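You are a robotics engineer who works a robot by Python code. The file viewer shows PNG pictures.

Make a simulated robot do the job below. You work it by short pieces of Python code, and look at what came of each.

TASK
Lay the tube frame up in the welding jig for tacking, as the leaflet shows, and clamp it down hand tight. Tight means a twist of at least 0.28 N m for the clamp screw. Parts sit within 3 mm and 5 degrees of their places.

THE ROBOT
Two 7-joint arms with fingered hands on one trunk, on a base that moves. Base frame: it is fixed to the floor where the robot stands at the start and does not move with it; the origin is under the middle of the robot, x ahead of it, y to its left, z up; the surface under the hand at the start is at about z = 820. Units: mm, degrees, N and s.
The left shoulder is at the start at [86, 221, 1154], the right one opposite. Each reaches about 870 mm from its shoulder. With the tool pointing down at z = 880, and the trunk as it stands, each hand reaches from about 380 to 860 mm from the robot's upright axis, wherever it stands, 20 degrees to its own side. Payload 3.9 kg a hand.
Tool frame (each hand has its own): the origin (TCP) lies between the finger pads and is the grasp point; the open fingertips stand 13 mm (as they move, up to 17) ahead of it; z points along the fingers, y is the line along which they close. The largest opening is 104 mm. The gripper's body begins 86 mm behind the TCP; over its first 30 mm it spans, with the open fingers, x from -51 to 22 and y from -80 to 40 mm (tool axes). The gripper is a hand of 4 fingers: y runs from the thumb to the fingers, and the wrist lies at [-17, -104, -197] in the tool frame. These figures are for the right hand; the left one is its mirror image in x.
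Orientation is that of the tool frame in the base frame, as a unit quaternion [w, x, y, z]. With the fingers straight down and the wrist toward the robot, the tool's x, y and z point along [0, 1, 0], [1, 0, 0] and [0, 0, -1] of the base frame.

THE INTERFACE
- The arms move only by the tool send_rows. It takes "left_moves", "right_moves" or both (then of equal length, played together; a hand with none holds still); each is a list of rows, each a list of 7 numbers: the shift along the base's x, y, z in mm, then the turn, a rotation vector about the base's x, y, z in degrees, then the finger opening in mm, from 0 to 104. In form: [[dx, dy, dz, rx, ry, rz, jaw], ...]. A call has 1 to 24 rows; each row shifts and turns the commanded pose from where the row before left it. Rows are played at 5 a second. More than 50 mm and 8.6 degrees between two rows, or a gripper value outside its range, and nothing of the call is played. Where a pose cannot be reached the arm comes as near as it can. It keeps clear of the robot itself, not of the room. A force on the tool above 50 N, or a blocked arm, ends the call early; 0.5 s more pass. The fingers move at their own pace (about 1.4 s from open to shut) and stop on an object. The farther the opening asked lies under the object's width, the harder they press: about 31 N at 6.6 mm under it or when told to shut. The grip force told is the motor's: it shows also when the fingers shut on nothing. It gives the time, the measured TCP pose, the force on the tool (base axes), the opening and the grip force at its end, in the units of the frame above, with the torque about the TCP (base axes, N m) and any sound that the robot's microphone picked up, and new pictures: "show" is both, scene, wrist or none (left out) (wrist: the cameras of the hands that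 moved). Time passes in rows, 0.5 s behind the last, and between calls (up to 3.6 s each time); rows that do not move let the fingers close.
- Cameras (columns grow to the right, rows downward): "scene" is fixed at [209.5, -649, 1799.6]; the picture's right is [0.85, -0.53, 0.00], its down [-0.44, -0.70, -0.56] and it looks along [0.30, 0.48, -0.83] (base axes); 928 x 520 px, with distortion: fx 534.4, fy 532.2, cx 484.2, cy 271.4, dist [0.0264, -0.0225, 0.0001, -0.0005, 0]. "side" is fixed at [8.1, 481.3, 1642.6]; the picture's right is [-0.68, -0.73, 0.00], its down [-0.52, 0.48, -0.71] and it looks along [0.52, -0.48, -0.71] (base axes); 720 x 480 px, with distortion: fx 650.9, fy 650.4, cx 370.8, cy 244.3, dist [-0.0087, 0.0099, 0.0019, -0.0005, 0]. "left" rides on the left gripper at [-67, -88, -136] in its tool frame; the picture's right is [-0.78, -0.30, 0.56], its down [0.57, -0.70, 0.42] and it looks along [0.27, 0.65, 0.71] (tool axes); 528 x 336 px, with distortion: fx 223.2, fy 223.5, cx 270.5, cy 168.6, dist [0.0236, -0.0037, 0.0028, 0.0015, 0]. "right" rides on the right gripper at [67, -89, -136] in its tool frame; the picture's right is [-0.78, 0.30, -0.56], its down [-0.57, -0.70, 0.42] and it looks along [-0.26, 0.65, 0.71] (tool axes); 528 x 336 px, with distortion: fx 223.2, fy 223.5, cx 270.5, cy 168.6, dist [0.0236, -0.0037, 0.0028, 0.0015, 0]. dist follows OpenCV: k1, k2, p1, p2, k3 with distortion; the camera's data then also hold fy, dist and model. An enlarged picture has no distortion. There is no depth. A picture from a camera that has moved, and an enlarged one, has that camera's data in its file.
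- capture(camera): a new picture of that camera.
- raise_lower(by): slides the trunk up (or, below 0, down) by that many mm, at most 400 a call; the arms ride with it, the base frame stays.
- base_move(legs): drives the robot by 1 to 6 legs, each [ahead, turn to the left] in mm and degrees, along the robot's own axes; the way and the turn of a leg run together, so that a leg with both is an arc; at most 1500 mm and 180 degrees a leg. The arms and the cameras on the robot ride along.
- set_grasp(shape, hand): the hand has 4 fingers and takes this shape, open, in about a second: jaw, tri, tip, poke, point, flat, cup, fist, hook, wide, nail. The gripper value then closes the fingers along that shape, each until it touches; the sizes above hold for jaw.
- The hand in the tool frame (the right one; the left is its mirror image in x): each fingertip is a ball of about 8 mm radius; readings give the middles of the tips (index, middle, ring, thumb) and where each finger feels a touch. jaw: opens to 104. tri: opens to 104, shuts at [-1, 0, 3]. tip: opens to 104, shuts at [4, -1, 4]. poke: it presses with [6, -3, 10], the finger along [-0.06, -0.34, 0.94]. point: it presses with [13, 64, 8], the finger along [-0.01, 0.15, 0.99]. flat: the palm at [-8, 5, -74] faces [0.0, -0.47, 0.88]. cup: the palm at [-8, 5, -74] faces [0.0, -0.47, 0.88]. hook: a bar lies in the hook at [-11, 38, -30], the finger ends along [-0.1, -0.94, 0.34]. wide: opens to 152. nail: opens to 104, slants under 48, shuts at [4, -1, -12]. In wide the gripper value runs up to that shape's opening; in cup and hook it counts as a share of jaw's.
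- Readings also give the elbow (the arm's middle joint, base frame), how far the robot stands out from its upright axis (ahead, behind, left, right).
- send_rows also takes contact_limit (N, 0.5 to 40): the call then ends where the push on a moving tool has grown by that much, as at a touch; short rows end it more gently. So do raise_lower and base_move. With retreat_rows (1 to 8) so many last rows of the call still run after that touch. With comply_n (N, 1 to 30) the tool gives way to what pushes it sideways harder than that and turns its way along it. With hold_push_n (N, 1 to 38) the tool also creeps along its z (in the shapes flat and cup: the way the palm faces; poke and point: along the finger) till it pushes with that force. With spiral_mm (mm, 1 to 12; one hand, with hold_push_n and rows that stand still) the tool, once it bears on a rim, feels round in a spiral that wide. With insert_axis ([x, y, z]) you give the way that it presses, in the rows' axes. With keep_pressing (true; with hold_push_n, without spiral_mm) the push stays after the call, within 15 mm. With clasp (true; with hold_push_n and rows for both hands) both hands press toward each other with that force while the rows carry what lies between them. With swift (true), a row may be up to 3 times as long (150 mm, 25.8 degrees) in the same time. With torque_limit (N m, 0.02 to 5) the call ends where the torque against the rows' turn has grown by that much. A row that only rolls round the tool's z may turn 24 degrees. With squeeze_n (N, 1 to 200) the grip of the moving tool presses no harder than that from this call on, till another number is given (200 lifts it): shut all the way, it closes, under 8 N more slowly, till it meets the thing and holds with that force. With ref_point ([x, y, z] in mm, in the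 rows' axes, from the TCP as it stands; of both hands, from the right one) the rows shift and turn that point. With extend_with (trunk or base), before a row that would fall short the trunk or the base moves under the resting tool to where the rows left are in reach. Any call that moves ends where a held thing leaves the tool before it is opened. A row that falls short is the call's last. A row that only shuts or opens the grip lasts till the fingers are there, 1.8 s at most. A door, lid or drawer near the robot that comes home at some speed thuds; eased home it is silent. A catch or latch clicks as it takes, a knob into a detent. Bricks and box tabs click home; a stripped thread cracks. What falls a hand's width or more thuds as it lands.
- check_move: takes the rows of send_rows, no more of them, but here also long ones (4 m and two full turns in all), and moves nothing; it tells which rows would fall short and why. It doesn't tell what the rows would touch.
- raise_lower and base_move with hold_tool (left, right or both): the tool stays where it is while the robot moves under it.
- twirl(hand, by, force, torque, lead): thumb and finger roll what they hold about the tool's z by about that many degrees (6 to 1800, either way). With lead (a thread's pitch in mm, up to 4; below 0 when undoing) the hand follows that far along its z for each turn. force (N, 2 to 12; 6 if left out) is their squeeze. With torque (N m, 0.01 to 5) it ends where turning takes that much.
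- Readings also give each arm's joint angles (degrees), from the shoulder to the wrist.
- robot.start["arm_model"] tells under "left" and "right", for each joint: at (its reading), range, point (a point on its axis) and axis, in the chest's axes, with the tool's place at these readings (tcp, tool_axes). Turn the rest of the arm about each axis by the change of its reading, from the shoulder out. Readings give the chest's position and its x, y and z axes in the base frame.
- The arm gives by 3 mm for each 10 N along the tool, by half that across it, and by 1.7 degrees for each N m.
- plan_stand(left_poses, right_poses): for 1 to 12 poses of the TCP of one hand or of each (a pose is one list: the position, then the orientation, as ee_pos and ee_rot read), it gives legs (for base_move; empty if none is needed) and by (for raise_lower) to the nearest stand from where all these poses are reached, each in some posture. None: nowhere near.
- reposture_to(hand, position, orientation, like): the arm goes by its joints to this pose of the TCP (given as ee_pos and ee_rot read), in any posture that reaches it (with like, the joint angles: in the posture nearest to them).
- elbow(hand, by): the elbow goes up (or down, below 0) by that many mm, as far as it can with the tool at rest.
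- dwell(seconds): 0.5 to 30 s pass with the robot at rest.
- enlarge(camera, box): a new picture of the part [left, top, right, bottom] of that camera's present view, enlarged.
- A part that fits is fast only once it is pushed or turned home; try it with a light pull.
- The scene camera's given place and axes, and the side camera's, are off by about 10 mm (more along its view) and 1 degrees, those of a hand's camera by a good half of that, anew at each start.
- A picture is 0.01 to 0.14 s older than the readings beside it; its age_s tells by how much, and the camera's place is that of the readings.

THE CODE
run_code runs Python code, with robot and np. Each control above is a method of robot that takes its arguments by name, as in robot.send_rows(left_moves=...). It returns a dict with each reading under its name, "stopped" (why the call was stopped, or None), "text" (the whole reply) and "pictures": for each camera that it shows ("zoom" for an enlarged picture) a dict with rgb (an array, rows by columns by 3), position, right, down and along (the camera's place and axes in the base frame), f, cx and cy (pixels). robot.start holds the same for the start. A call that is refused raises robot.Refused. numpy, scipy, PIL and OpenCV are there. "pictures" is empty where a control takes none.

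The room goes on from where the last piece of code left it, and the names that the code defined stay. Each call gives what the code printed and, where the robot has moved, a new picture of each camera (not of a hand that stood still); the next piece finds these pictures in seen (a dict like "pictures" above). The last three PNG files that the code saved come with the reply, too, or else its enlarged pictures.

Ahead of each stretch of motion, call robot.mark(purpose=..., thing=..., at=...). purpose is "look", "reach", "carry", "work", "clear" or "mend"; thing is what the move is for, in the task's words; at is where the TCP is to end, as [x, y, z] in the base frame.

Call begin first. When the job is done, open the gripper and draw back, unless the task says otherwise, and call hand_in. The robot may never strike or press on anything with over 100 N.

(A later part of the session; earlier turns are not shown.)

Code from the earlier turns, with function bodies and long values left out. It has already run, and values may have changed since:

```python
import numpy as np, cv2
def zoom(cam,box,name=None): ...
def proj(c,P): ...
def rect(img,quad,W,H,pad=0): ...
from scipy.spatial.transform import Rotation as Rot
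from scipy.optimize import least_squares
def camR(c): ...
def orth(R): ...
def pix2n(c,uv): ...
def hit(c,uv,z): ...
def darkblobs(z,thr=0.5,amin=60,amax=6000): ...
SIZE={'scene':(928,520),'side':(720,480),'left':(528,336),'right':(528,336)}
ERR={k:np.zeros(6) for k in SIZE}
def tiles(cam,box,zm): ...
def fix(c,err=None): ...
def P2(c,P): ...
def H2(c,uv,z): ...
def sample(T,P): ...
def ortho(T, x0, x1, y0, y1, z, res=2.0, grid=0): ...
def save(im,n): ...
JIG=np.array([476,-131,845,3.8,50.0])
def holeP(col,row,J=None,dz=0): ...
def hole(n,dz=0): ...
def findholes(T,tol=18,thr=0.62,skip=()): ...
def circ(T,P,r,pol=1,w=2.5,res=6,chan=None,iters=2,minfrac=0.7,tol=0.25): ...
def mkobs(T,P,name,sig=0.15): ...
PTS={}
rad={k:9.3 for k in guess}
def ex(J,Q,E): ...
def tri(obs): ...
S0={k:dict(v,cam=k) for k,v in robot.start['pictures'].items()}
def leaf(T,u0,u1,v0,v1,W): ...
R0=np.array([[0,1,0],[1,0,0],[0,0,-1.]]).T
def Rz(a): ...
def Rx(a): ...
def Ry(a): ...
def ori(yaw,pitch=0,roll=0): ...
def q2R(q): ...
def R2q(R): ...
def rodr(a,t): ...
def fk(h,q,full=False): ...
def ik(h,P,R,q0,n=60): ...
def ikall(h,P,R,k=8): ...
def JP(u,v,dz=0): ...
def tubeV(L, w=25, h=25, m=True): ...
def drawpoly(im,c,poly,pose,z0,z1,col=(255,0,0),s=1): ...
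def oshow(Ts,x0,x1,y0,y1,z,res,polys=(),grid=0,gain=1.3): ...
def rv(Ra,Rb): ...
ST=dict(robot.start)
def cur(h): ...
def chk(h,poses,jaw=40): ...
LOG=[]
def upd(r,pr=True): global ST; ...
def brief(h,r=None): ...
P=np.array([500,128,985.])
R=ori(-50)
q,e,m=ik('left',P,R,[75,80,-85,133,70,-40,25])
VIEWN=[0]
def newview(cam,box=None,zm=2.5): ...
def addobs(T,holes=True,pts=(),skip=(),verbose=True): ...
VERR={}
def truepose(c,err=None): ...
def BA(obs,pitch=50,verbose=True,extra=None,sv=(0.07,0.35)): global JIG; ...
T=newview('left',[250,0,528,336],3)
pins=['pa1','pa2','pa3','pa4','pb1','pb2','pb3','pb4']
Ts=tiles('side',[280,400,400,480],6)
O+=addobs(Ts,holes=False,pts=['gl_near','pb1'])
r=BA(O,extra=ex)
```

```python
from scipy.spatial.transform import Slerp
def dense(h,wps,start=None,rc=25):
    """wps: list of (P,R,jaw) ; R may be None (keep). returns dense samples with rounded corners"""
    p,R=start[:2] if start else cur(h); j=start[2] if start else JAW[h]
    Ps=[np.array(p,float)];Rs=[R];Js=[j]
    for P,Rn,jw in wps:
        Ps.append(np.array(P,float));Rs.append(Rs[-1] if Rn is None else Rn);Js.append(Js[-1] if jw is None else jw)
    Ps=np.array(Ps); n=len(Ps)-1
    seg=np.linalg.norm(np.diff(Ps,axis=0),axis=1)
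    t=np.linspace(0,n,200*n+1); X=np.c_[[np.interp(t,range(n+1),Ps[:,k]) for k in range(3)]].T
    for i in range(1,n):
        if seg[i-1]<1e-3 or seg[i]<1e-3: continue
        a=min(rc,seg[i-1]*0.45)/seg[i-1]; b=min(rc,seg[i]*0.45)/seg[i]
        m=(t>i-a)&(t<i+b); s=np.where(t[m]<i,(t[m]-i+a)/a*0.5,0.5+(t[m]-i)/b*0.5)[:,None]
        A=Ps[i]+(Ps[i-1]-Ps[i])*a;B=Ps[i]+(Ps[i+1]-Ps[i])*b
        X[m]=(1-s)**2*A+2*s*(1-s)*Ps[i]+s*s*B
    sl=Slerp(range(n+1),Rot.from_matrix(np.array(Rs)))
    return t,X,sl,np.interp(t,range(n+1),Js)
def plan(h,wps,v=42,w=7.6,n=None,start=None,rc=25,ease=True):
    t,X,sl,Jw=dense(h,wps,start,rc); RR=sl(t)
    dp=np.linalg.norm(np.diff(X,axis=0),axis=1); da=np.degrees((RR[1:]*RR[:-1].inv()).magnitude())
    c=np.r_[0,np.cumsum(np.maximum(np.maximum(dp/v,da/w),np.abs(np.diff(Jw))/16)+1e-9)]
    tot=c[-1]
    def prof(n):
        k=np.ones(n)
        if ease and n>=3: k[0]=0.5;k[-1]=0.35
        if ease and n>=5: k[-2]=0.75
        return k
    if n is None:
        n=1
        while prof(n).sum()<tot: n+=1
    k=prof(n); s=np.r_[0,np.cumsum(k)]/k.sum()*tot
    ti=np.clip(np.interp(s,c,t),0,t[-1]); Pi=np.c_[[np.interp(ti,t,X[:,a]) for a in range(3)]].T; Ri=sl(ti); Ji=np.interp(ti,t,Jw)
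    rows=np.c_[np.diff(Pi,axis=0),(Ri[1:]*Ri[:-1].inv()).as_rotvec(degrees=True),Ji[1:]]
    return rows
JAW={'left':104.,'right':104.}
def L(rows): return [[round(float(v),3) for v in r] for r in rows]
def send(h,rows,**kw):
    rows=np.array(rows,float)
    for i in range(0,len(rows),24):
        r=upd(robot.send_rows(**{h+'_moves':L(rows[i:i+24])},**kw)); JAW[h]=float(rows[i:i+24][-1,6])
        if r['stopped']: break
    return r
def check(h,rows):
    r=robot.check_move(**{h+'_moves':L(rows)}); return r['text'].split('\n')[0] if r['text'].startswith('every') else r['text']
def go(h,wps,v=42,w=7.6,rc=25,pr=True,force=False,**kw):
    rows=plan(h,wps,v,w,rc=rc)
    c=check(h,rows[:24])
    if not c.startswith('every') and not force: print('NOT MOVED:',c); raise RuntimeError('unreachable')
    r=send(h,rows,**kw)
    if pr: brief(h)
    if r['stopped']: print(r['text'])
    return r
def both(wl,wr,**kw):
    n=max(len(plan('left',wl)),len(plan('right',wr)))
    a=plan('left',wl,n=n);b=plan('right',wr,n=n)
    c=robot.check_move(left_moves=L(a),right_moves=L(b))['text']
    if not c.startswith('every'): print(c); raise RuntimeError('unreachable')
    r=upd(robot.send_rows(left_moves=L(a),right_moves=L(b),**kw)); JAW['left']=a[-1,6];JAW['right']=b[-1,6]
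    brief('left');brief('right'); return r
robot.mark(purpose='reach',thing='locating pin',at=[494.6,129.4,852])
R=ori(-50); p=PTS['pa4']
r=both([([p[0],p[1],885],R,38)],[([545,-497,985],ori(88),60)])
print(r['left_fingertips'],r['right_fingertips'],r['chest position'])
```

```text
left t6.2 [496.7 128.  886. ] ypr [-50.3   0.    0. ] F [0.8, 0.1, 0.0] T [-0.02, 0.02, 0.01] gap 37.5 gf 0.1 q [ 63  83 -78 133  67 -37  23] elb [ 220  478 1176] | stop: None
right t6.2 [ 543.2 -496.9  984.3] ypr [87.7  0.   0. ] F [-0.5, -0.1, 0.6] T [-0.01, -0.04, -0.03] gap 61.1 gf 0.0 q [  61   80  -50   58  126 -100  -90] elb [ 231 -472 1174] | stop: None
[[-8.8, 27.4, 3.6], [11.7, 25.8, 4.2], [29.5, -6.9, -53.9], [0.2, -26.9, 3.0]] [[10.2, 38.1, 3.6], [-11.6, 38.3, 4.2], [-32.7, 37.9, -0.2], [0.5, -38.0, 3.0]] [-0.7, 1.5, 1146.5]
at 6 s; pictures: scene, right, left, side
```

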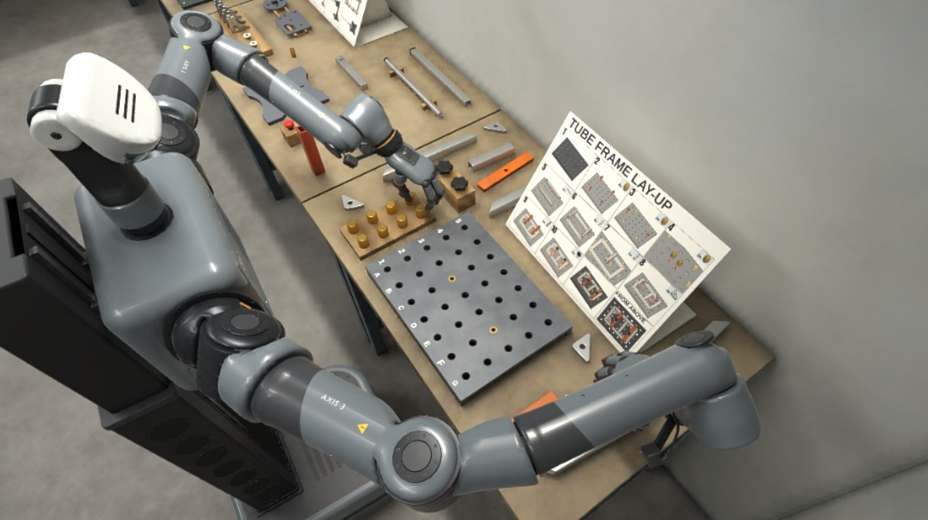

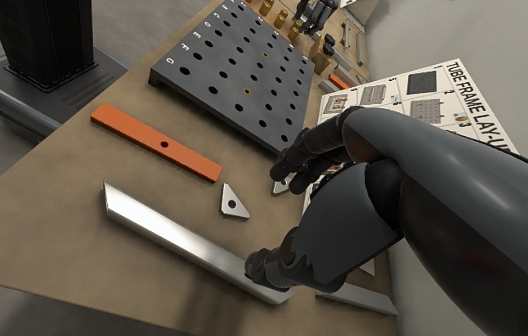

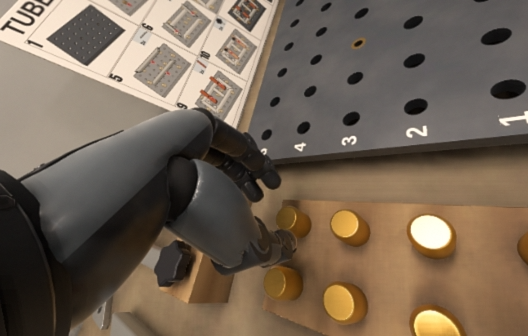

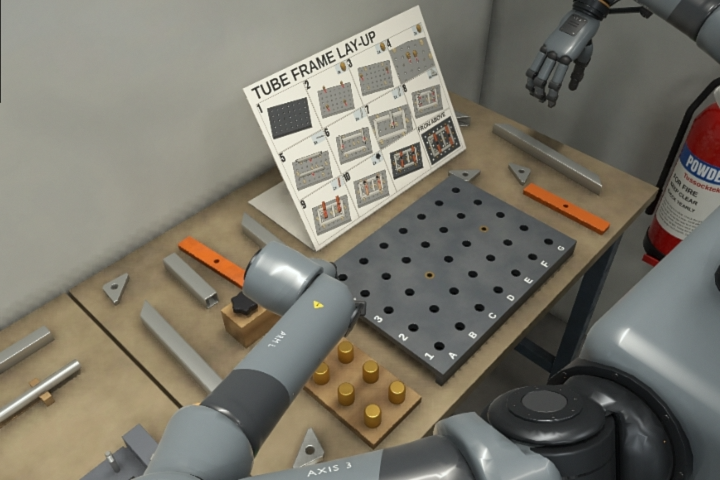

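```python
TL=newview('left',[240,0,528,336],3); TRr=newview('right',[80,0,330,310],3.5)
V1={'scene':tiles('scene',[330,140,590,410],5),'right':TRr,'left':TL}
V1['side']=tiles('side',[130,190,360,460],4.5)
O+=addobs(TL,pts=['pa2','pa3','pb2','pb3','pb4'])
O+=addobs(TRr,pts=['gr_near','sr'])
O+=addobs(V1['scene'])
r=BA(O,extra=ex)
for n in PTS: print(n,np.round(PTS[n],1))
def tipsW(h):
    p,R=cur(h); return p+np.array(ST[h+'_fingertips'])@R.T
def look(cam,P,zm=6,marks=(),up=1,balls=()):
    c=dict(seen[cam],cam=cam) if cam in seen and cam in('left','right') else S0[cam]
    if cam in('left','right'):
        c=dict(robot.capture(camera=cam)['pictures'][cam],cam=cam)
    u=P2(c,P)[0]; W,H=SIZE[cam]; w,h=W/zm,H/zm
    x=min(max(u[0]-w/2,0),W-w); y=min(max(u[1]-h/2,0),H-h)
    z=zoom(cam,[x,y,x+w,y+h]); z['cam']=cam; z['view']=-1
    im=cv2.resize(z['rgb'],None,fx=up,fy=up,interpolation=cv2.INTER_CUBIC) if up!=1 else z['rgb'].copy()
    im=np.uint8(255*(im/255.)**0.7)
    f=lambda Q:(P2(z,Q)+0.5)*up-0.5
    for m in marks:
        m=np.atleast_2d(m)
        if len(m)==1: cv2.circle(im,tuple(np.int32(f(m)[0]*16)),24,(255,0,0),-1,cv2.LINE_AA,4)
        else: cv2.polylines(im,[np.int32(f(m)*16)],True,(0,255,0),1,cv2.LINE_AA,4)
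    for b in balls:
        d=(b-fix(z)['position'])@fix(z)['along']
        cv2.circle(im,tuple(np.int32(f(b)[0]*16)),int(16*8*z['f']*up/d),(0,255,255),1,cv2.LINE_AA,4)
    return im,z
def ring(P,r,R=np.eye(3)):
    t=np.radians(np.arange(0,360,10)); return np.array(P)+np.c_[r*np.cos(t),r*np.sin(t),0*t]@R.T
tp=tipsW('left')
im,z=look('scene',tp.mean(0),6,balls=tp[[0,1,3]],up=2,marks=[ring(PTS['pa4'],9.3),ring(PTS['pa3']-[0,0,26],11.5)]); save(im[200:900,500:1400],'a.png')
im,z=look('left',tp[[0,1,3]].mean(0),2.2,balls=tp[[0,1,3]],up=2); save(im,'b.png')
tp=tipsW('right')
im,z=look('side',tp.mean(0),6,balls=tp,up=2); save(im,'c.png')
```

```text
left 22 A1(1.5,-1.5) A2(1.6,-1.5) A3(1.8,-1.4) A4(1.9,-1.3) A5(2.0,-1.2) B1(1.6,-1.6) B2(1.7,-1.6) B3(1.8,-1.5) B4(2.0,-1.4) B5(2.1,-1.3) C2(1.8,-1.7) C4(2.0,-1.5) C5(2.1,-1.4) D3(2.0,-1.7) D4(2.1,-1.6) D5(2.2,-1.5) E4(2.1,-1.8) E5(2.2,-1.7) pa2(1.7,-1.0) pa3(1.6,-1.0) pb3(1.4,-1.0) pb4(2.2,-0.9)
right 0 
scene 16 A1(0.0,0.1) A2(0.0,0.0) A3(0.0,0.0) A4(0.0,0.0) A5(0.1,0.1) B4(-0.0,0.0) C5(0.0,-0.0) D1(0.0,0.0) E1(-0.0,-0.0) E2(-0.0,-0.0) F1(-0.0,-0.0) F2(-0.0,-0.0) G1(0.0,0.0) G2(0.0,-0.0) G3(-0.0,-0.1) G4(-0.0,-0.1)
JIG [ 468.38 -124.11  853.98    4.3    50.  ] sd [1.37 0.72 2.58 0.18 0.  ]
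scene [-0.24 -0.41 -0.7 ] [-9.7 -1.6 -0.8] rms 0.07 38
side [ 0.22 -0.2  -0.34] [0.4 7.6 2.1] rms 0.06 44
left [-0.29 -0.15  0.09] [-2.5  0.6 -4.2] rms 0.05 60
right [-0.28 -0.57 -0.06] [-2.  -0.7  0.5] rms 0.04 12
  ('left', 0) [-0.01 -0.   -0.02] [-0.  -0.1 -0.2]
  ('left', 1) [-0.02 -0.02 -0.  ] [-0.6 -0.5  0.6]
  ('left', 2) [0.02 0.02 0.03] [ 0.6  0.6 -0.4]
  ('right', 0) [-0.01 -0.02 -0.  ] [-0. -0.  0.]
pa1 [344.7 117.3 863.8]
pa2 [394.7 121.  863.8]
pa3 [444.6 124.8 863.8]
pa4 [494.4 128.5 863.8]
pb1 [341.  167.2 863.8]
pb2 [391.1 170.9 863.8]
pb3 [440.9 174.7 863.8]
pb4 [490.9 178.4 863.9]
gl_far [811.6 309.2 831.8]
gl_near [368.2 255.5 831.8]
gr_far [ 615.8 -337.6  831.8]
gr_near [ 546.9 -426.8  831.8]
sl [745.3 154.2 833.4]
sr [ 424.9 -402.4  833.4]
at 6 s; pictures: a.png, b.png, c.png
```

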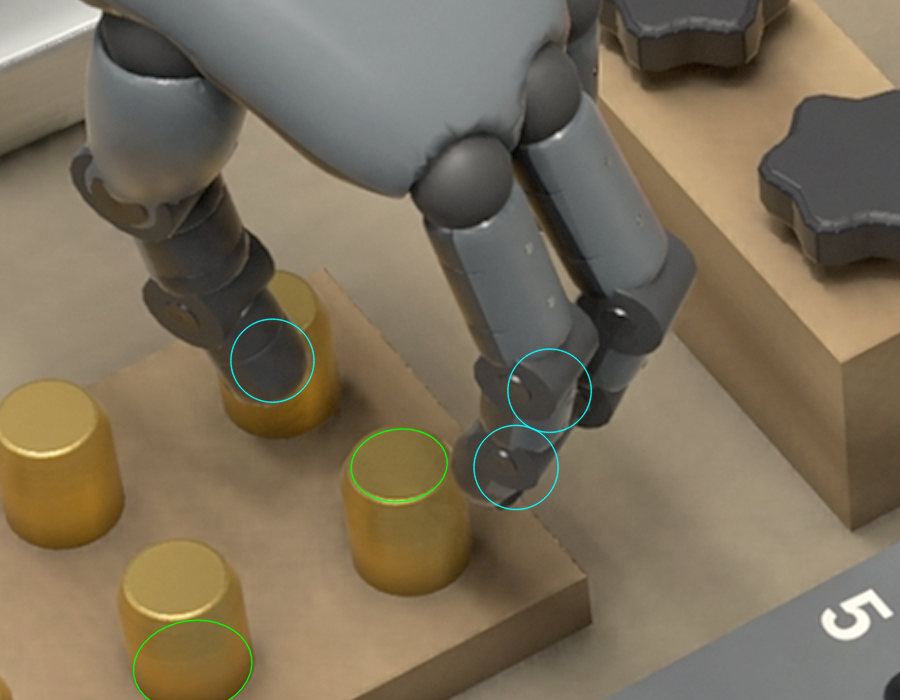

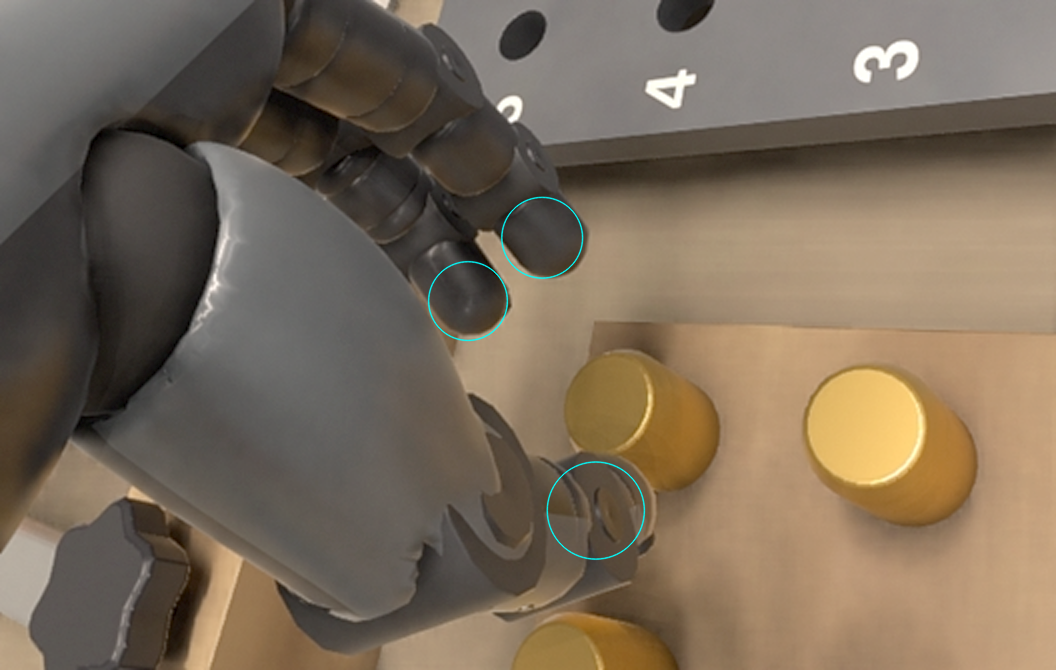

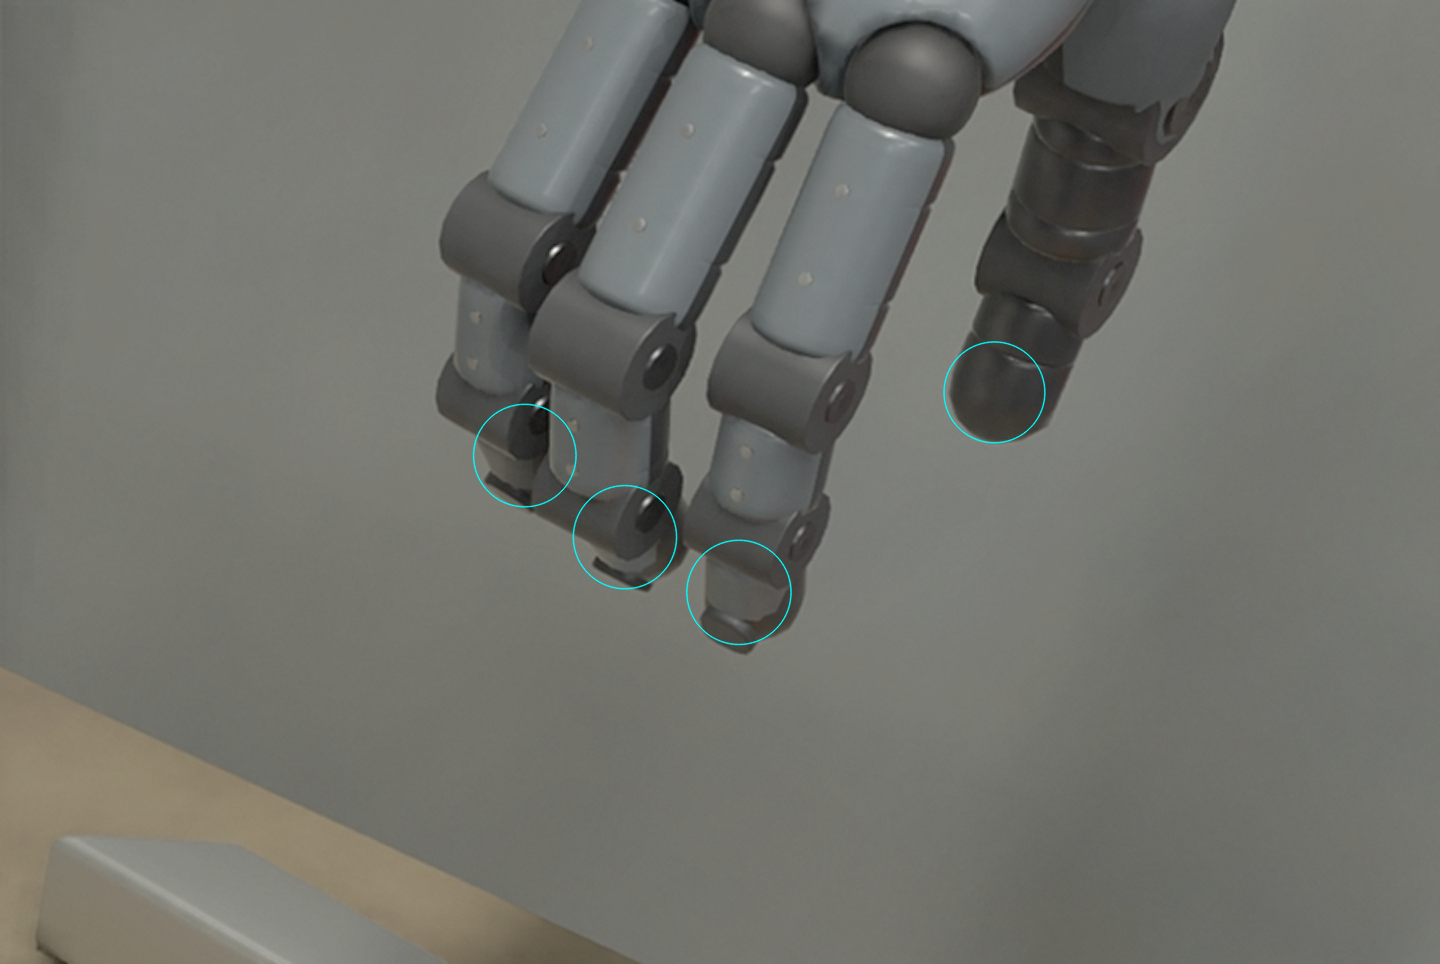

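```python
def findoff(T):
    o=findholes(T,20,0.62)
    d=np.array([H2(c,[uv],JIG[2])[0]-hole(n) for c,uv,n,dd in o]); 
    return o,d
o,d=findoff(TRr); print([(x[2],np.round(y[:2],1).tolist()) for x,y in zip(o,d)])
a=oshow([TRr],330,720,-560,50,JIG[2],1.5,grid=50); save(a[0],'a.png')
```

```text
[('G2', [1.8, -4.7]), ('F2', [1.7, -4.8]), ('G1', [1.8, -4.7]), ('F1', [1.8, -4.9]), ('E1', [1.9, -5.1]), ('D1', [1.8, -5.1]), ('C1', [1.8, -5.4]), ('E4', [1.5, -4.8]), ('G2', [1.7, -4.7]), ('C5', [1.2, -5.1]), ('D4', [1.4, -5.0]), ('E3', [1.6, -5.0]), ('F2', [1.7, -4.8]), ('B5', [1.3, -5.3]), ('G1', [1.8, -4.8]), ('C4', [1.3, -5.2]), ('D3', [1.6, -5.1]), ('A5', [1.2, -5.5]), ('E2', [1.7, -5.0]), ('B4', [1.4, -5.3]), ('F1', [1.8, -4.9]), ('A4', [1.3, -5.5]), ('D2', [1.7, -5.2]), ('B3', [1.6, -5.6]), ('E1', [1.8, -5.1]), ('C2', [1.7, -5.3]), ('A3', [1.5, -5.8]), ('D1', [1.8, -5.3]), ('B2', [1.6, -5.5]), ('C1', [1.7, -5.5]), ('B1', [1.9, -5.6]), ('A1', [1.8, -5.9]), ('G2', [1.8, -4.6]), ('G5', [1.6, -4.4]), ('G4', [1.6, -4.5]), ('F5', [1.5, -4.5]), ('E5', [1.5, -4.6]), ('F4', [1.5, -4.6]), ('G3', [1.6, -4.5]), ('D5', [1.3, -4.7]), ('E4', [1.5, -4.7]), ('G2', [1.7, -4.6]), ('C5', [1.3, -4.7]), ('D4', [1.5, -4.7]), ('E3', [1.6, -4.8])]
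at 6 s; pictures: a.png
```

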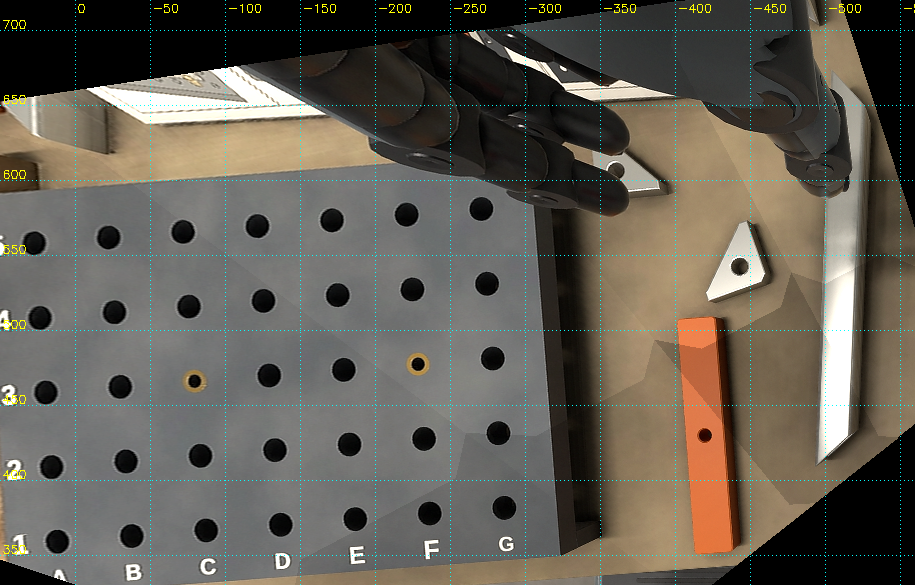

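```python
def addview(T,pts=(),skip=()):
    o,d=findoff(T)
    if len(o)>=2:
        m=np.median(d,0); key=(T[0]['cam'],T[0]['view']); e=VERR.get(key,np.zeros(6)).copy(); e[3:]-=orth(camR(T[0])).T@m; VERR[key]=e
        print('shift',np.round(m,1),end=' ')
    return addobs(T,pts=pts,skip=skip)
O+=addview(TRr,pts=['gr_near','sr'])
SV=(0.06,0.8)
r=BA(O,extra=ex,sv=SV)
for n in PTS: print(n,np.round(PTS[n],1))
def trueTCP(T,h):
    # TCP implied by the picture: reading + this view's own error
    c=T[0]; e=VERR[(h,c['view'])]; return orth(camR(c))@e[3:]
print(trueTCP(TL,'left'),trueTCP(T,'left'),trueTCP(TRr,'right'))
```

```text
shift [ 1.6 -5.   0. ] right 1 gr_near(-0.1,0.5)
JIG [ 470.29 -125.28  853.05    4.44   50.  ] sd [0.75 0.77 2.56 0.11 0.  ]
scene [-0.24 -0.48 -0.81] [-6.1 -1.2 -0.1] rms 0.07 38
side [ 0.22 -0.29 -0.44] [1.8 6.9 4.1] rms 0.06 44
left [-0.37 -0.2  -0.01] [-2.3 -0.3 -2.5] rms 0.05 60
right [-0.2  -0.62 -0.16] [-0.7 -1.5  3. ] rms 0.04 13
  ('left', 0) [-0.01  0.02 -0.02] [ 0.5 -0.3 -0.7]
  ('left', 1) [-0.02 -0.02 -0.  ] [-0.9 -0.4  0.9]
  ('left', 2) [ 0.02 -0.    0.02] [ 0.3  0.7 -0.2]
  ('right', 0) [-0.02 -0.02 -0.01] [-0.2  0.3 -0. ]
  ('right', 3) [0.01 0.01 0.  ] [ 0.2 -0.4  0.1]
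pa1 [346.  115.8 862.9]
pa2 [396.  119.6 862.9]
pa3 [445.9 123.6 862.9]
pa4 [495.8 127.4 862.9]
pb1 [342.2 165.8 862.9]
pb2 [392.3 169.5 862.9]
pb3 [442.1 173.4 862.9]
pb4 [492.1 177.3 862.9]
gl_far [812.5 308.9 830.9]
gl_near [369.2 254.1 830.9]
gr_far [ 618.2 -338.4  830.9]
gr_near [ 549.5 -427.8  830.9]
sl [746.6 153.7 832.5]
sr [ 427.5 -403.7  832.5]
[-0.39022905  0.64413036 -0.32954574] [ 1.27261761 -0.42204663  0.09604358] [-0.03624085  0.4040769   0.2049273 ]
at 6 s; pictures: none, as the robot has not moved
```

```python
def holeobs(T,skip=()):
    o=findholes(T,8,0.62,skip); s={}
    for c,uv,n,d in o: s.setdefault(n,[]).append(H2(c,[uv],JIG[2])[0])
    return [mkobs(T,np.mean(v,0),n,0.2) for n,v in s.items()]
O+=holeobs(TRr)
r=BA(O,extra=ex,sv=SV)
print(PTS['pa4'])
# keep the commanded pose myself
CMD={'left':[np.array([500,128,985.])+(np.array([494.6,129.4,885])-[500.3,128.5,984.0]),ori(-50.1)],
     'right':[np.array([545,-497,985.]),ori(88)]}
print(CMD)
meas=cur
def cmd(h): return CMD[h][0].copy(),CMD[h][1].copy()
def cur(h): return cmd(h)
def meas(h): return np.array(ST[h+'_ee_pos'],float),q2R(ST[h+'_ee_rot'])
def apply(h,rows):
    for r in L(rows):
        CMD[h][0]=CMD[h][0]+r[:3]; CMD[h][1]=Rot.from_rotvec(r[3:6],degrees=True).as_matrix()@CMD[h][1]
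def resync(h): CMD[h]=list(meas(h))
def send(h,rows,**kw):
    rows=np.array(rows,float)
    for i in range(0,len(rows),24):
        r=upd(robot.send_rows(**{h+'_moves':L(rows[i:i+24])},**kw)); JAW[h]=float(rows[i:i+24][-1,6]); apply(h,rows[i:i+24])
        if r['stopped'] or 'hold_push_n' in kw or 'comply_n' in kw: resync(h)
        if r['stopped']: break
    return r
def brief(h,r=None):
    p,R=meas(h); e=Rot.from_matrix(R@R0.T).as_euler('ZYX',degrees=True)
    print(h,'t%.1f'%ST['time_s'],np.round(p,1),'m-c',np.round(p-CMD[h][0],1),np.round(rv(CMD[h][1],R),1),'ypr',np.round(e,1),'F',ST[h+'_ft_force'],'T',ST[h+'_wrist_torque'],'gap',ST[h+'_finger_gap'],'gf',ST[h+'_grasp_force'],'q',np.round(ST[h+'_joint angles']).astype(int),'elb',np.round(ST[h+'_elbow']).astype(int),'| stop:',ST.get('stopped'))
def both(wl,wr,**kw):
    n=max(len(plan('left',wl)),len(plan('right',wr)))
    a=plan('left',wl,n=n);b=plan('right',wr,n=n)
    c=robot.check_move(left_moves=L(a[:24]),right_moves=L(b[:24]))['text']
    if not c.startswith('every'): print(c); raise RuntimeError('unreachable')
    for i in range(0,n,24):
        r=upd(robot.send_rows(left_moves=L(a[i:i+24]),right_moves=L(b[i:i+24]),**kw)); JAW['left']=a[-1,6];JAW['right']=b[-1,6]
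        apply('left',a[i:i+24]);apply('right',b[i:i+24])
        if r['stopped']: resync('left');resync('right');print(r['text']);break
    brief('left');brief('right'); return r
def grip(h,jaw,n=1,**kw):
    r=send(h,[[0,0,0,0,0,0,jaw]]*n,**kw); brief(h); return r
p=PTS['pa4']; R=ori(-50)
off=R@np.array([0.7,-0.5,0])   # pin axis in the tool frame
r=go('left',[([p[0]-off[0],p[1]-off[1],p[2]-9],R,36)],v=20)
r=grip('left',0,squeeze_n=15)
print(r['text'])
```

```text
JIG [ 470.33 -125.23  853.08    4.45   50.  ] sd [0.72 0.7  2.55 0.11 0.  ]
scene [-0.24 -0.48 -0.82] [-6.  -1.4 -0.1] rms 0.07 38
side [ 0.21 -0.3  -0.44] [1.8 6.8 4.1] rms 0.06 44
left [-0.37 -0.2  -0.02] [-2.3 -0.3 -2.5] rms 0.05 60
right [-0.18 -0.64 -0.11] [-0.6 -1.3  3.1] rms 0.05 45
  ('left', 0) [-0.01  0.02 -0.02] [ 0.5 -0.3 -0.7]
  ('left', 1) [-0.02 -0.02 -0.  ] [-0.9 -0.4  0.8]
  ('left', 2) [ 0.02 -0.    0.02] [ 0.3  0.7 -0.2]
  ('right', 0) [-0.01 -0.02 -0.03] [-0.2  0.3 -0.1]
  ('right', 3) [0.01 0.   0.02] [ 0.1 -0.3  0.2]
[495.76291614 127.44593667 862.93921423]
{'left': [array([494.3, 128.9, 886. ]), array([[ 0.76716515,  0.64144963,  0.        ],
       [ 0.64144963, -0.76716515,  0.        ],
       [ 0.        ,  0.        , -1.        ]])], 'right': [array([ 545., -497.,  985.]), array([[-0.99939083,  0.0348995 ,  0.        ],
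       [ 0.0348995 ,  0.99939083,  0.        ],
       [ 0.        ,  0.        , -1.        ]])]}
left t7.4 [494.9 126.6 855.2] m-c [-0.6 -0.   1.3] [ 0.   0.  -0.1] ypr [-50.1   0.    0. ] F [1.7, 0.4, 0.1] T [0.0, 0.03, -0.01] gap 36.2 gf 0.0 q [ 60  80 -80 130  59 -35  26] elb [ 228  475 1160] | stop: None
left t8.7 [495.2 126.8 854.1] m-c [-0.3  0.2  0.2] [-0.   0.1 -0.3] ypr [-50.3   0.   -0.1] F [0.0, 0.0, 0.4] T [-0.04, 0.01, 0.01] gap 18.6 gf 10.6 q [ 60  80 -80 130  59 -35  26] elb [ 228  475 1160] | stop: None
time_s: 8.7
left_ee_pos: [495.2, 126.8, 854.1]
left_ee_rot: [0.0, 0.941, 0.34, -0.001]
left_ft_force: [0.0, 0.0, 0.4]
left_mean force: [0.31, -0.22, 0.21]
left_wrist_torque: [-0.04, 0.01, 0.01]
left_finger_gap: 18.6
left_grasp_force: 10.6
left_shape: tri
left_fingertips: [[-8.4, 13.9, 4.3], [10.9, 15.3, 3.9], [30.9, -6.8, -55.1], [-0.1, -18.6, 2.3]]
left_touch: [[-3.9, 9.0, 4.0], [8.7, 8.6, 4.0], -, [-0.5, -12.5, 1.7]]
left_joint angles: [59.8, 79.9, -80.5, 130.1, 59.2, -34.8, 25.7]
left_elbow: [228.1, 475.2, 1159.8]
right_ee_pos: [543.0, -496.5, 983.3]
right_ee_rot: [0.0, 0.021, 1.0, -0.001]
right_ft_force: [-0.8, 0.2, 0.2]
right_mean force: [0.18, 0.18, -0.08]
right_wrist_torque: [0.0, 0.02, -0.02]
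right_finger_gap: 61.1
right_grasp_force: 0.0
right_shape: jaw
right_fingertips: [[10.2, 38.1, 3.6], [-11.6, 38.3, 4.2], [-32.7, 37.9, -0.2], [0.5, -38.0, 3.0]]
right_joint angles: [60.2, 80.3, -49.8, 58.4, 126.4, -99.2, -90.7]
right_elbow: [227.7, -473.7, 1178.2]
left joints allow a turn about the tool's z of: [200.0, -140.0]
trunk travel left (down, up): [-600.0, 340.0]
robot x, y, heading: [0.5, 1.9, -0.1]
stands out: [596.0, 235.0, 548.0, 651.0]
chest position: [0.2, 0.7, 1150.7]
chest axes: [[1.0, -0.0001, -0.0002], [0.0001, 1.0, 0.0001], [0.0002, -0.0001, 1.0]]
at 9 s; pictures: scene, left, side
```

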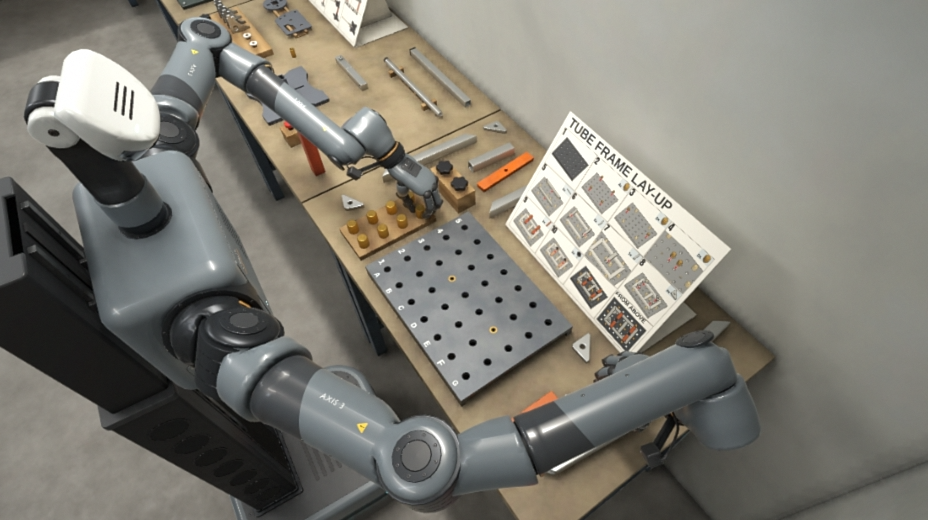

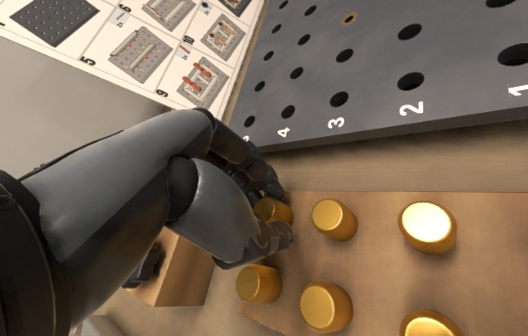

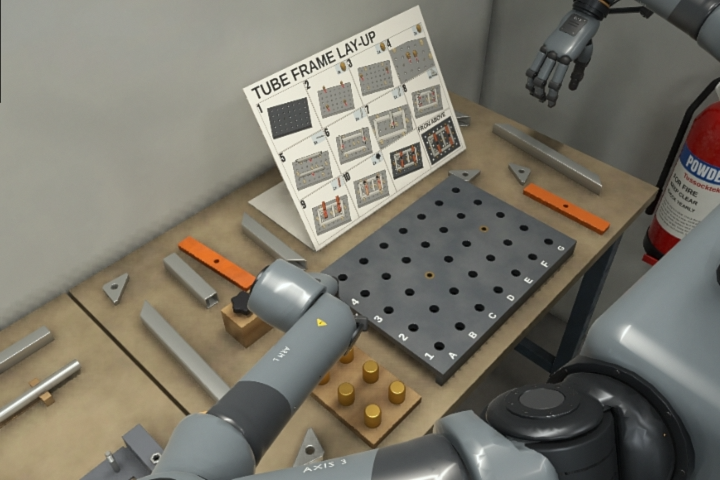

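```python
def touchc(h):
    t=np.array([x for x in ST[h+'_touch'] if not isinstance(x,str) and x is not None],float); return t
print(ST['left_touch'])
TG=newview('left',[240,0,528,336],3); O+=addview(TG,pts=['pa2','pa3','pb2','pb3','pb4'])
r=BA(O,extra=ex,sv=SV,verbose=False); print(JIG,trueTCP(TG,'left'),PTS['pa4'])
p0,R=cmd('left'); offT=np.array([1.6,-0.9,0])
tgt=hole('B5')-R@offT; tgt[2]=891
robot.mark(purpose='carry',thing='locating pin to B5',at=[tgt[0],tgt[1],870])
rows=np.vstack([[[0,0,6,0,0,0,0],[0,0,10,0,0,0,0]],plan('left',[(p0+[0,0,56],R,0),(tgt+[0,0,16],R,0),(tgt,R,0)],start=(p0+[0,0,16],R,0),v=36,rc=16)])
print(check('left',rows)); r=send('left',rows); brief('left'); print(ST['left_touch'],ST['left_fingertips'],ST['chest position'])
```

```text
[[-3.9, 9.0, 4.0], [8.7, 8.6, 4.0], None, [-0.5, -12.5, 1.7]]
shift [-1.1  1.   0. ] left 15 A2(0.8,-0.4) A3(0.5,-0.4) A4(0.1,-0.4) A5(-0.4,-0.3) B2(0.8,-0.1) B3(0.5,-0.1) B4(0.0,-0.0) B5(-0.4,0.1) C4(0.1,0.3) C5(-0.4,0.4) D4(0.1,0.6) D5(-0.3,0.8) pa2(0.9,-1.0) pa3(0.4,-1.1) pb3(0.3,-1.6)
[ 470.23940706 -125.25207172  853.01574211    4.46128039   50.0003083 ] [0.07523084 0.20663185 0.73951827] [495.61265521 127.43246189 862.85792339]
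every row is in reach
left t11.2 [560.8 -18.9 890.8] m-c [-0.7  0.6 -0.2] [ 0.   0.  -0.3] ypr [-50.3   0.    0. ] F [-0.4, -0.3, -1.2] T [0.05, 0.0, -0.01] gap 16.7 gf 14.8 q [ 72  52 -79 112  61 -47  34] elb [ 334  375 1134] | stop: None
[[-5.0, 9.8, 2.4], [9.1, 10.2, 4.1], None, [0.3, -11.9, 2.7]] [[-8.3, 12.5, 2.8], [10.9, 15.3, 3.9], [29.9, -5.5, -65.1], [0.2, -18.6, 2.1]] [0.3, -1.0, 1148.4]
at 11 s; pictures: scene, left, side, 174_zoom.png, 175_zoom.png, 176_zoom.png
```

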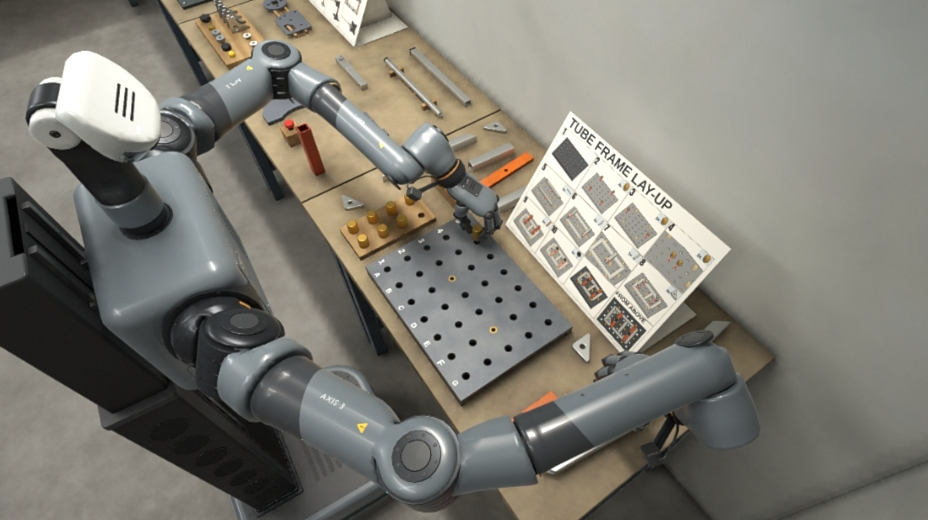

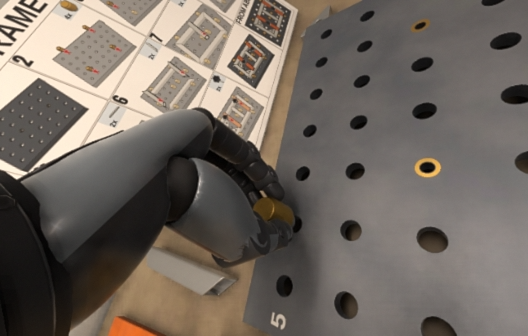

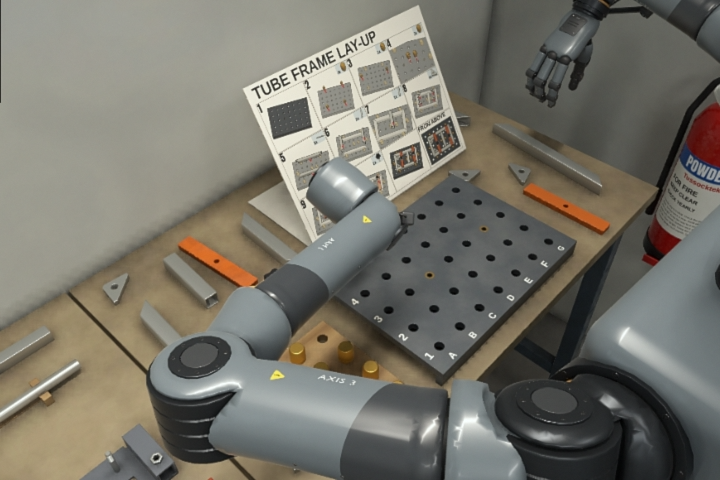

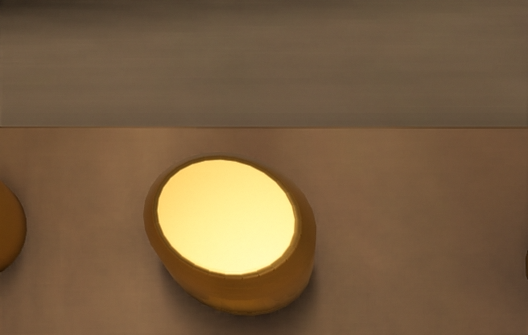

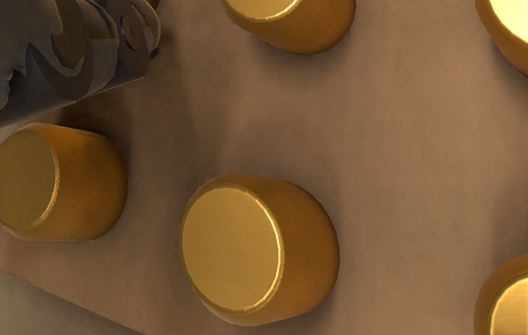

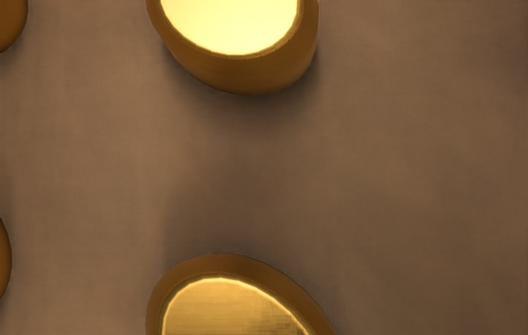

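```python
TH=newview('left',[240,0,528,336],3); O+=addview(TH)
r=BA(O,extra=ex,sv=SV,verbose=False); print(JIG,trueTCP(TH,'left'),meas('left')[0]+trueTCP(TH,'left')-CMD['left'][0])
def look(cam,P,zm=6,marks=(),up=1,balls=(),view=-1,crop=None):
    c=S0[cam]
    if cam in('left','right'):
        c=dict(robot.capture(camera=cam)['pictures'][cam],cam=cam,view=view)
    u=P2(c,P)[0]; W,H=SIZE[cam]; w,h=W/zm,H/zm
    x=min(max(u[0]-w/2,0),W-w); y=min(max(u[1]-h/2,0),H-h)
    z=zoom(cam,[x,y,x+w,y+h]); z['cam']=cam; z['view']=view
    im=cv2.resize(z['rgb'],None,fx=up,fy=up,interpolation=cv2.INTER_CUBIC) if up!=1 else z['rgb'].copy()
    im=np.uint8(255*(im/255.)**0.7)
    f=lambda Q:(P2(z,Q)+0.5)*up-0.5
    for m in marks:
        m=np.atleast_2d(m)
        if len(m)==1: cv2.circle(im,tuple(np.int32(f(m)[0]*16)),24,(255,0,0),-1,cv2.LINE_AA,4)
        else: cv2.polylines(im,[np.int32(f(m)*16)],True,(0,255,0),1,cv2.LINE_AA,4)
    for b in balls:
        d=(b-fix(z)['position'])@fix(z)['along']
        cv2.circle(im,tuple(np.int32(f(b)[0]*16)),int(16*8*z['f']*up/d),(0,255,255),1,cv2.LINE_AA,4)
    if crop:
        cx,cy=np.int32(f(P)[0]); im=np.pad(im,((crop,crop),(crop,crop),(0,0)))[cy:cy+2*crop,cx:cx+2*crop]
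    return im,z
def pinmarks(top): return [ring(top,9.3),ring(top-[0,0,26],11.5),ring(top-[0,0,38],7.5)]
top=hole('B5'); top[2]=891+9
a,_=look('scene',top-[0,0,20],6,up=3,marks=pinmarks(top)+[ring(hole('B5'),8)],crop=350)
b,_=look('left',top-[0,0,20],4,up=2.2,marks=pinmarks(top)+[ring(hole('B5'),8)],crop=350,view=TH[0]['view'])
save(np.hstack([a,b]),'a.png')
a,_=look('scene',top-[0,0,20],6,up=3,crop=350)
b,_=look('left',top-[0,0,20],4,up=2.2,crop=350,view=TH[0]['view'])
save(np.hstack([a,b]),'b.png')
```

```text
shift [-1.2  1.6  0. ] left 17 A4(-0.0,-1.5) A5(-0.3,-1.5) B3(0.3,-1.2) B4(-0.0,-1.1) C4(0.0,-0.8) C5(-0.3,-0.8) D3(0.4,-0.5) D4(0.1,-0.4) D5(-0.3,-0.3) E2(0.8,-0.1) E3(0.4,-0.0) E4(0.0,0.1) E5(-0.4,0.1) F4(0.0,0.5) F5(-0.4,0.6) G4(0.1,1.0) G5(-0.4,1.1)
[ 470.25346388 -125.15325207  852.90407519    4.43519683   50.00036012] [ 0.52775199 -0.01388877  0.88628318] [-0.18424801  0.57911123  0.68828318]
at 11 s; pictures: a.png, b.png
```

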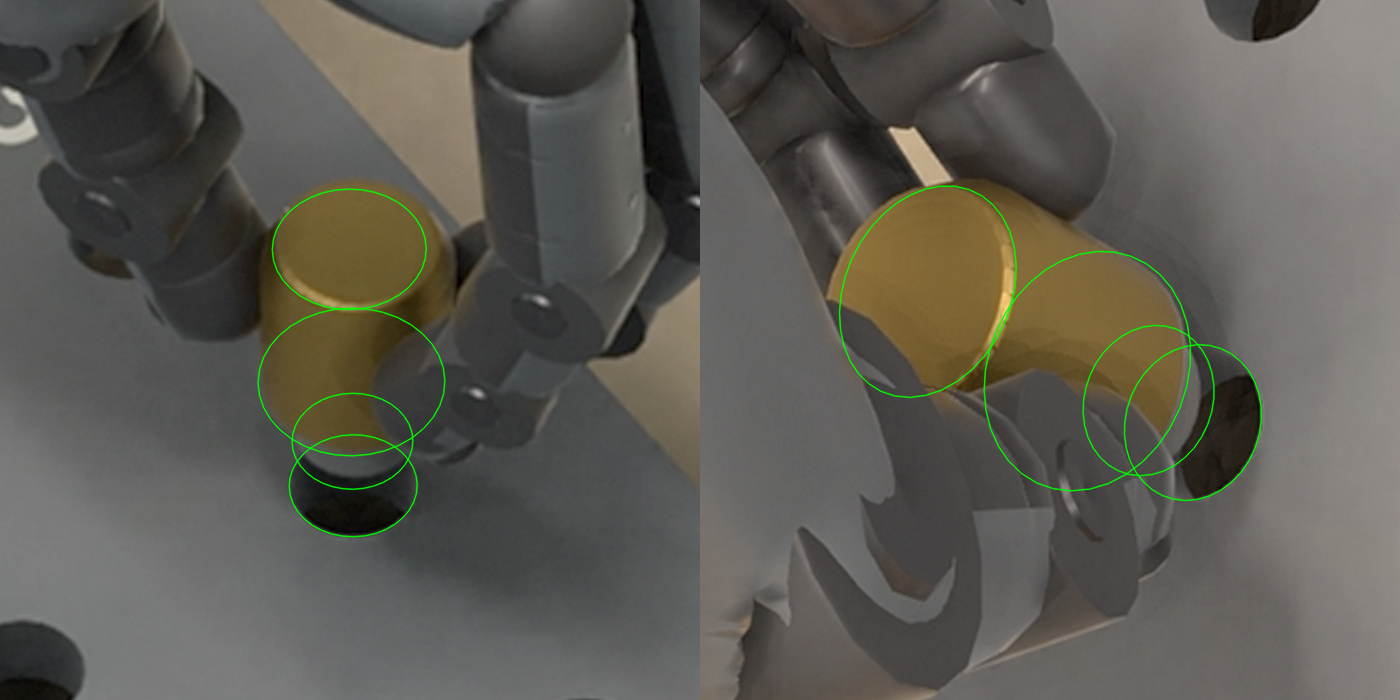

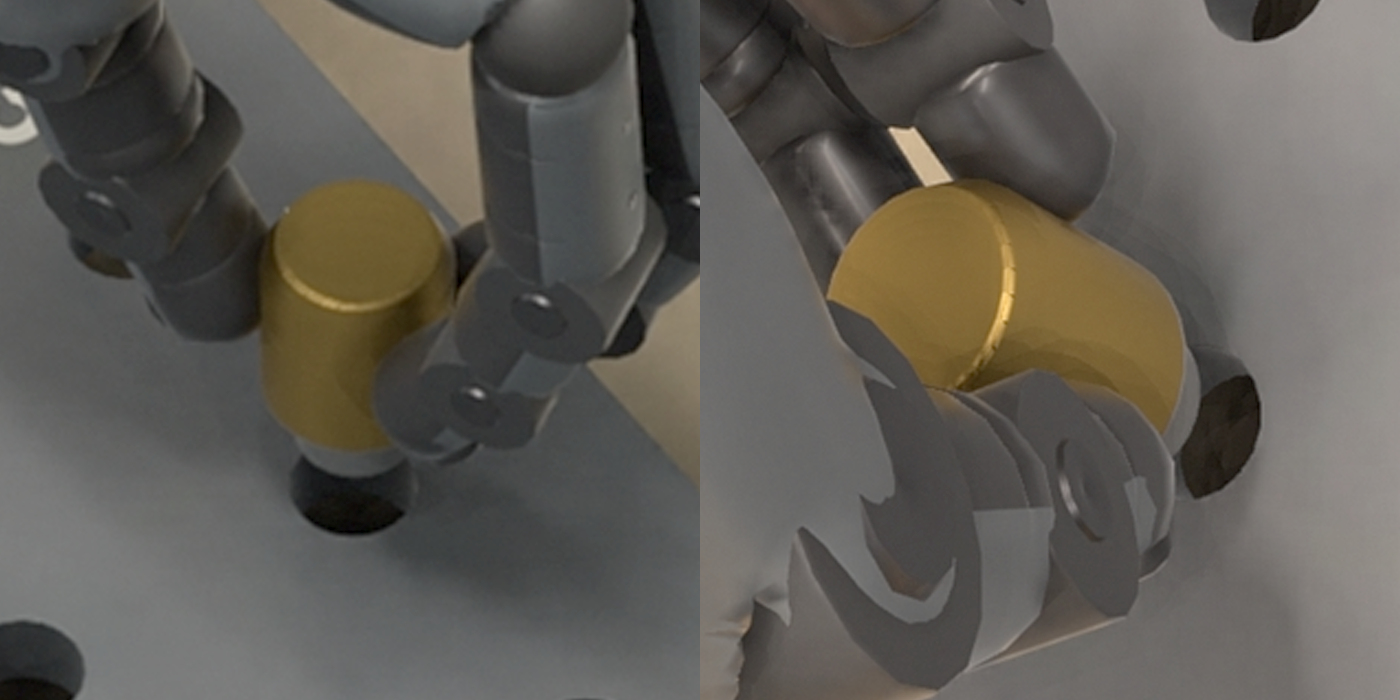

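```python
rows=[[0,0,-5,0,0,0,0]]*3+[[0,0,-3,0,0,0,0]]*3
r=send('left',rows,contact_limit=6); brief('left'); print(r['text'][:300])
top=hole('B5',26)
a,_=look('scene',top-[0,0,20],6,up=3,marks=pinmarks(top)[:2],crop=350); save(a,'a.png')
```

```text
left t12.7 [560.9 -19.8 870.4] m-c [-0.6 -0.3  3.4] [ 0.  -0.1 -0.3] ypr [-50.3  -0.    0.1] F [-0.2, 0.2, 4.2] T [0.02, 0.0, 0.02] gap 16.8 gf 15.6 q [ 71  51 -81 110  59 -44  35] elb [ 333  372 1128] | stop: None
time_s: 12.7
left_ee_pos: [560.9, -19.8, 870.4]
left_ee_rot: [0.0, 0.941, 0.34, 0.001]
left_ft_force: [-0.2, 0.2, 4.2]
left_wrist_torque: [0.02, 0.0, 0.02]
left_finger_gap: 16.8
left_grasp_force: 15.6
left_shape: tri
left_fingertips: [[-8.3, 12.5, 2.8], [10.5, 14.2, 3.2], [29.9, -5.5, -65.1], [0.2,
at 13 s; pictures: scene, left, side, a.png
```

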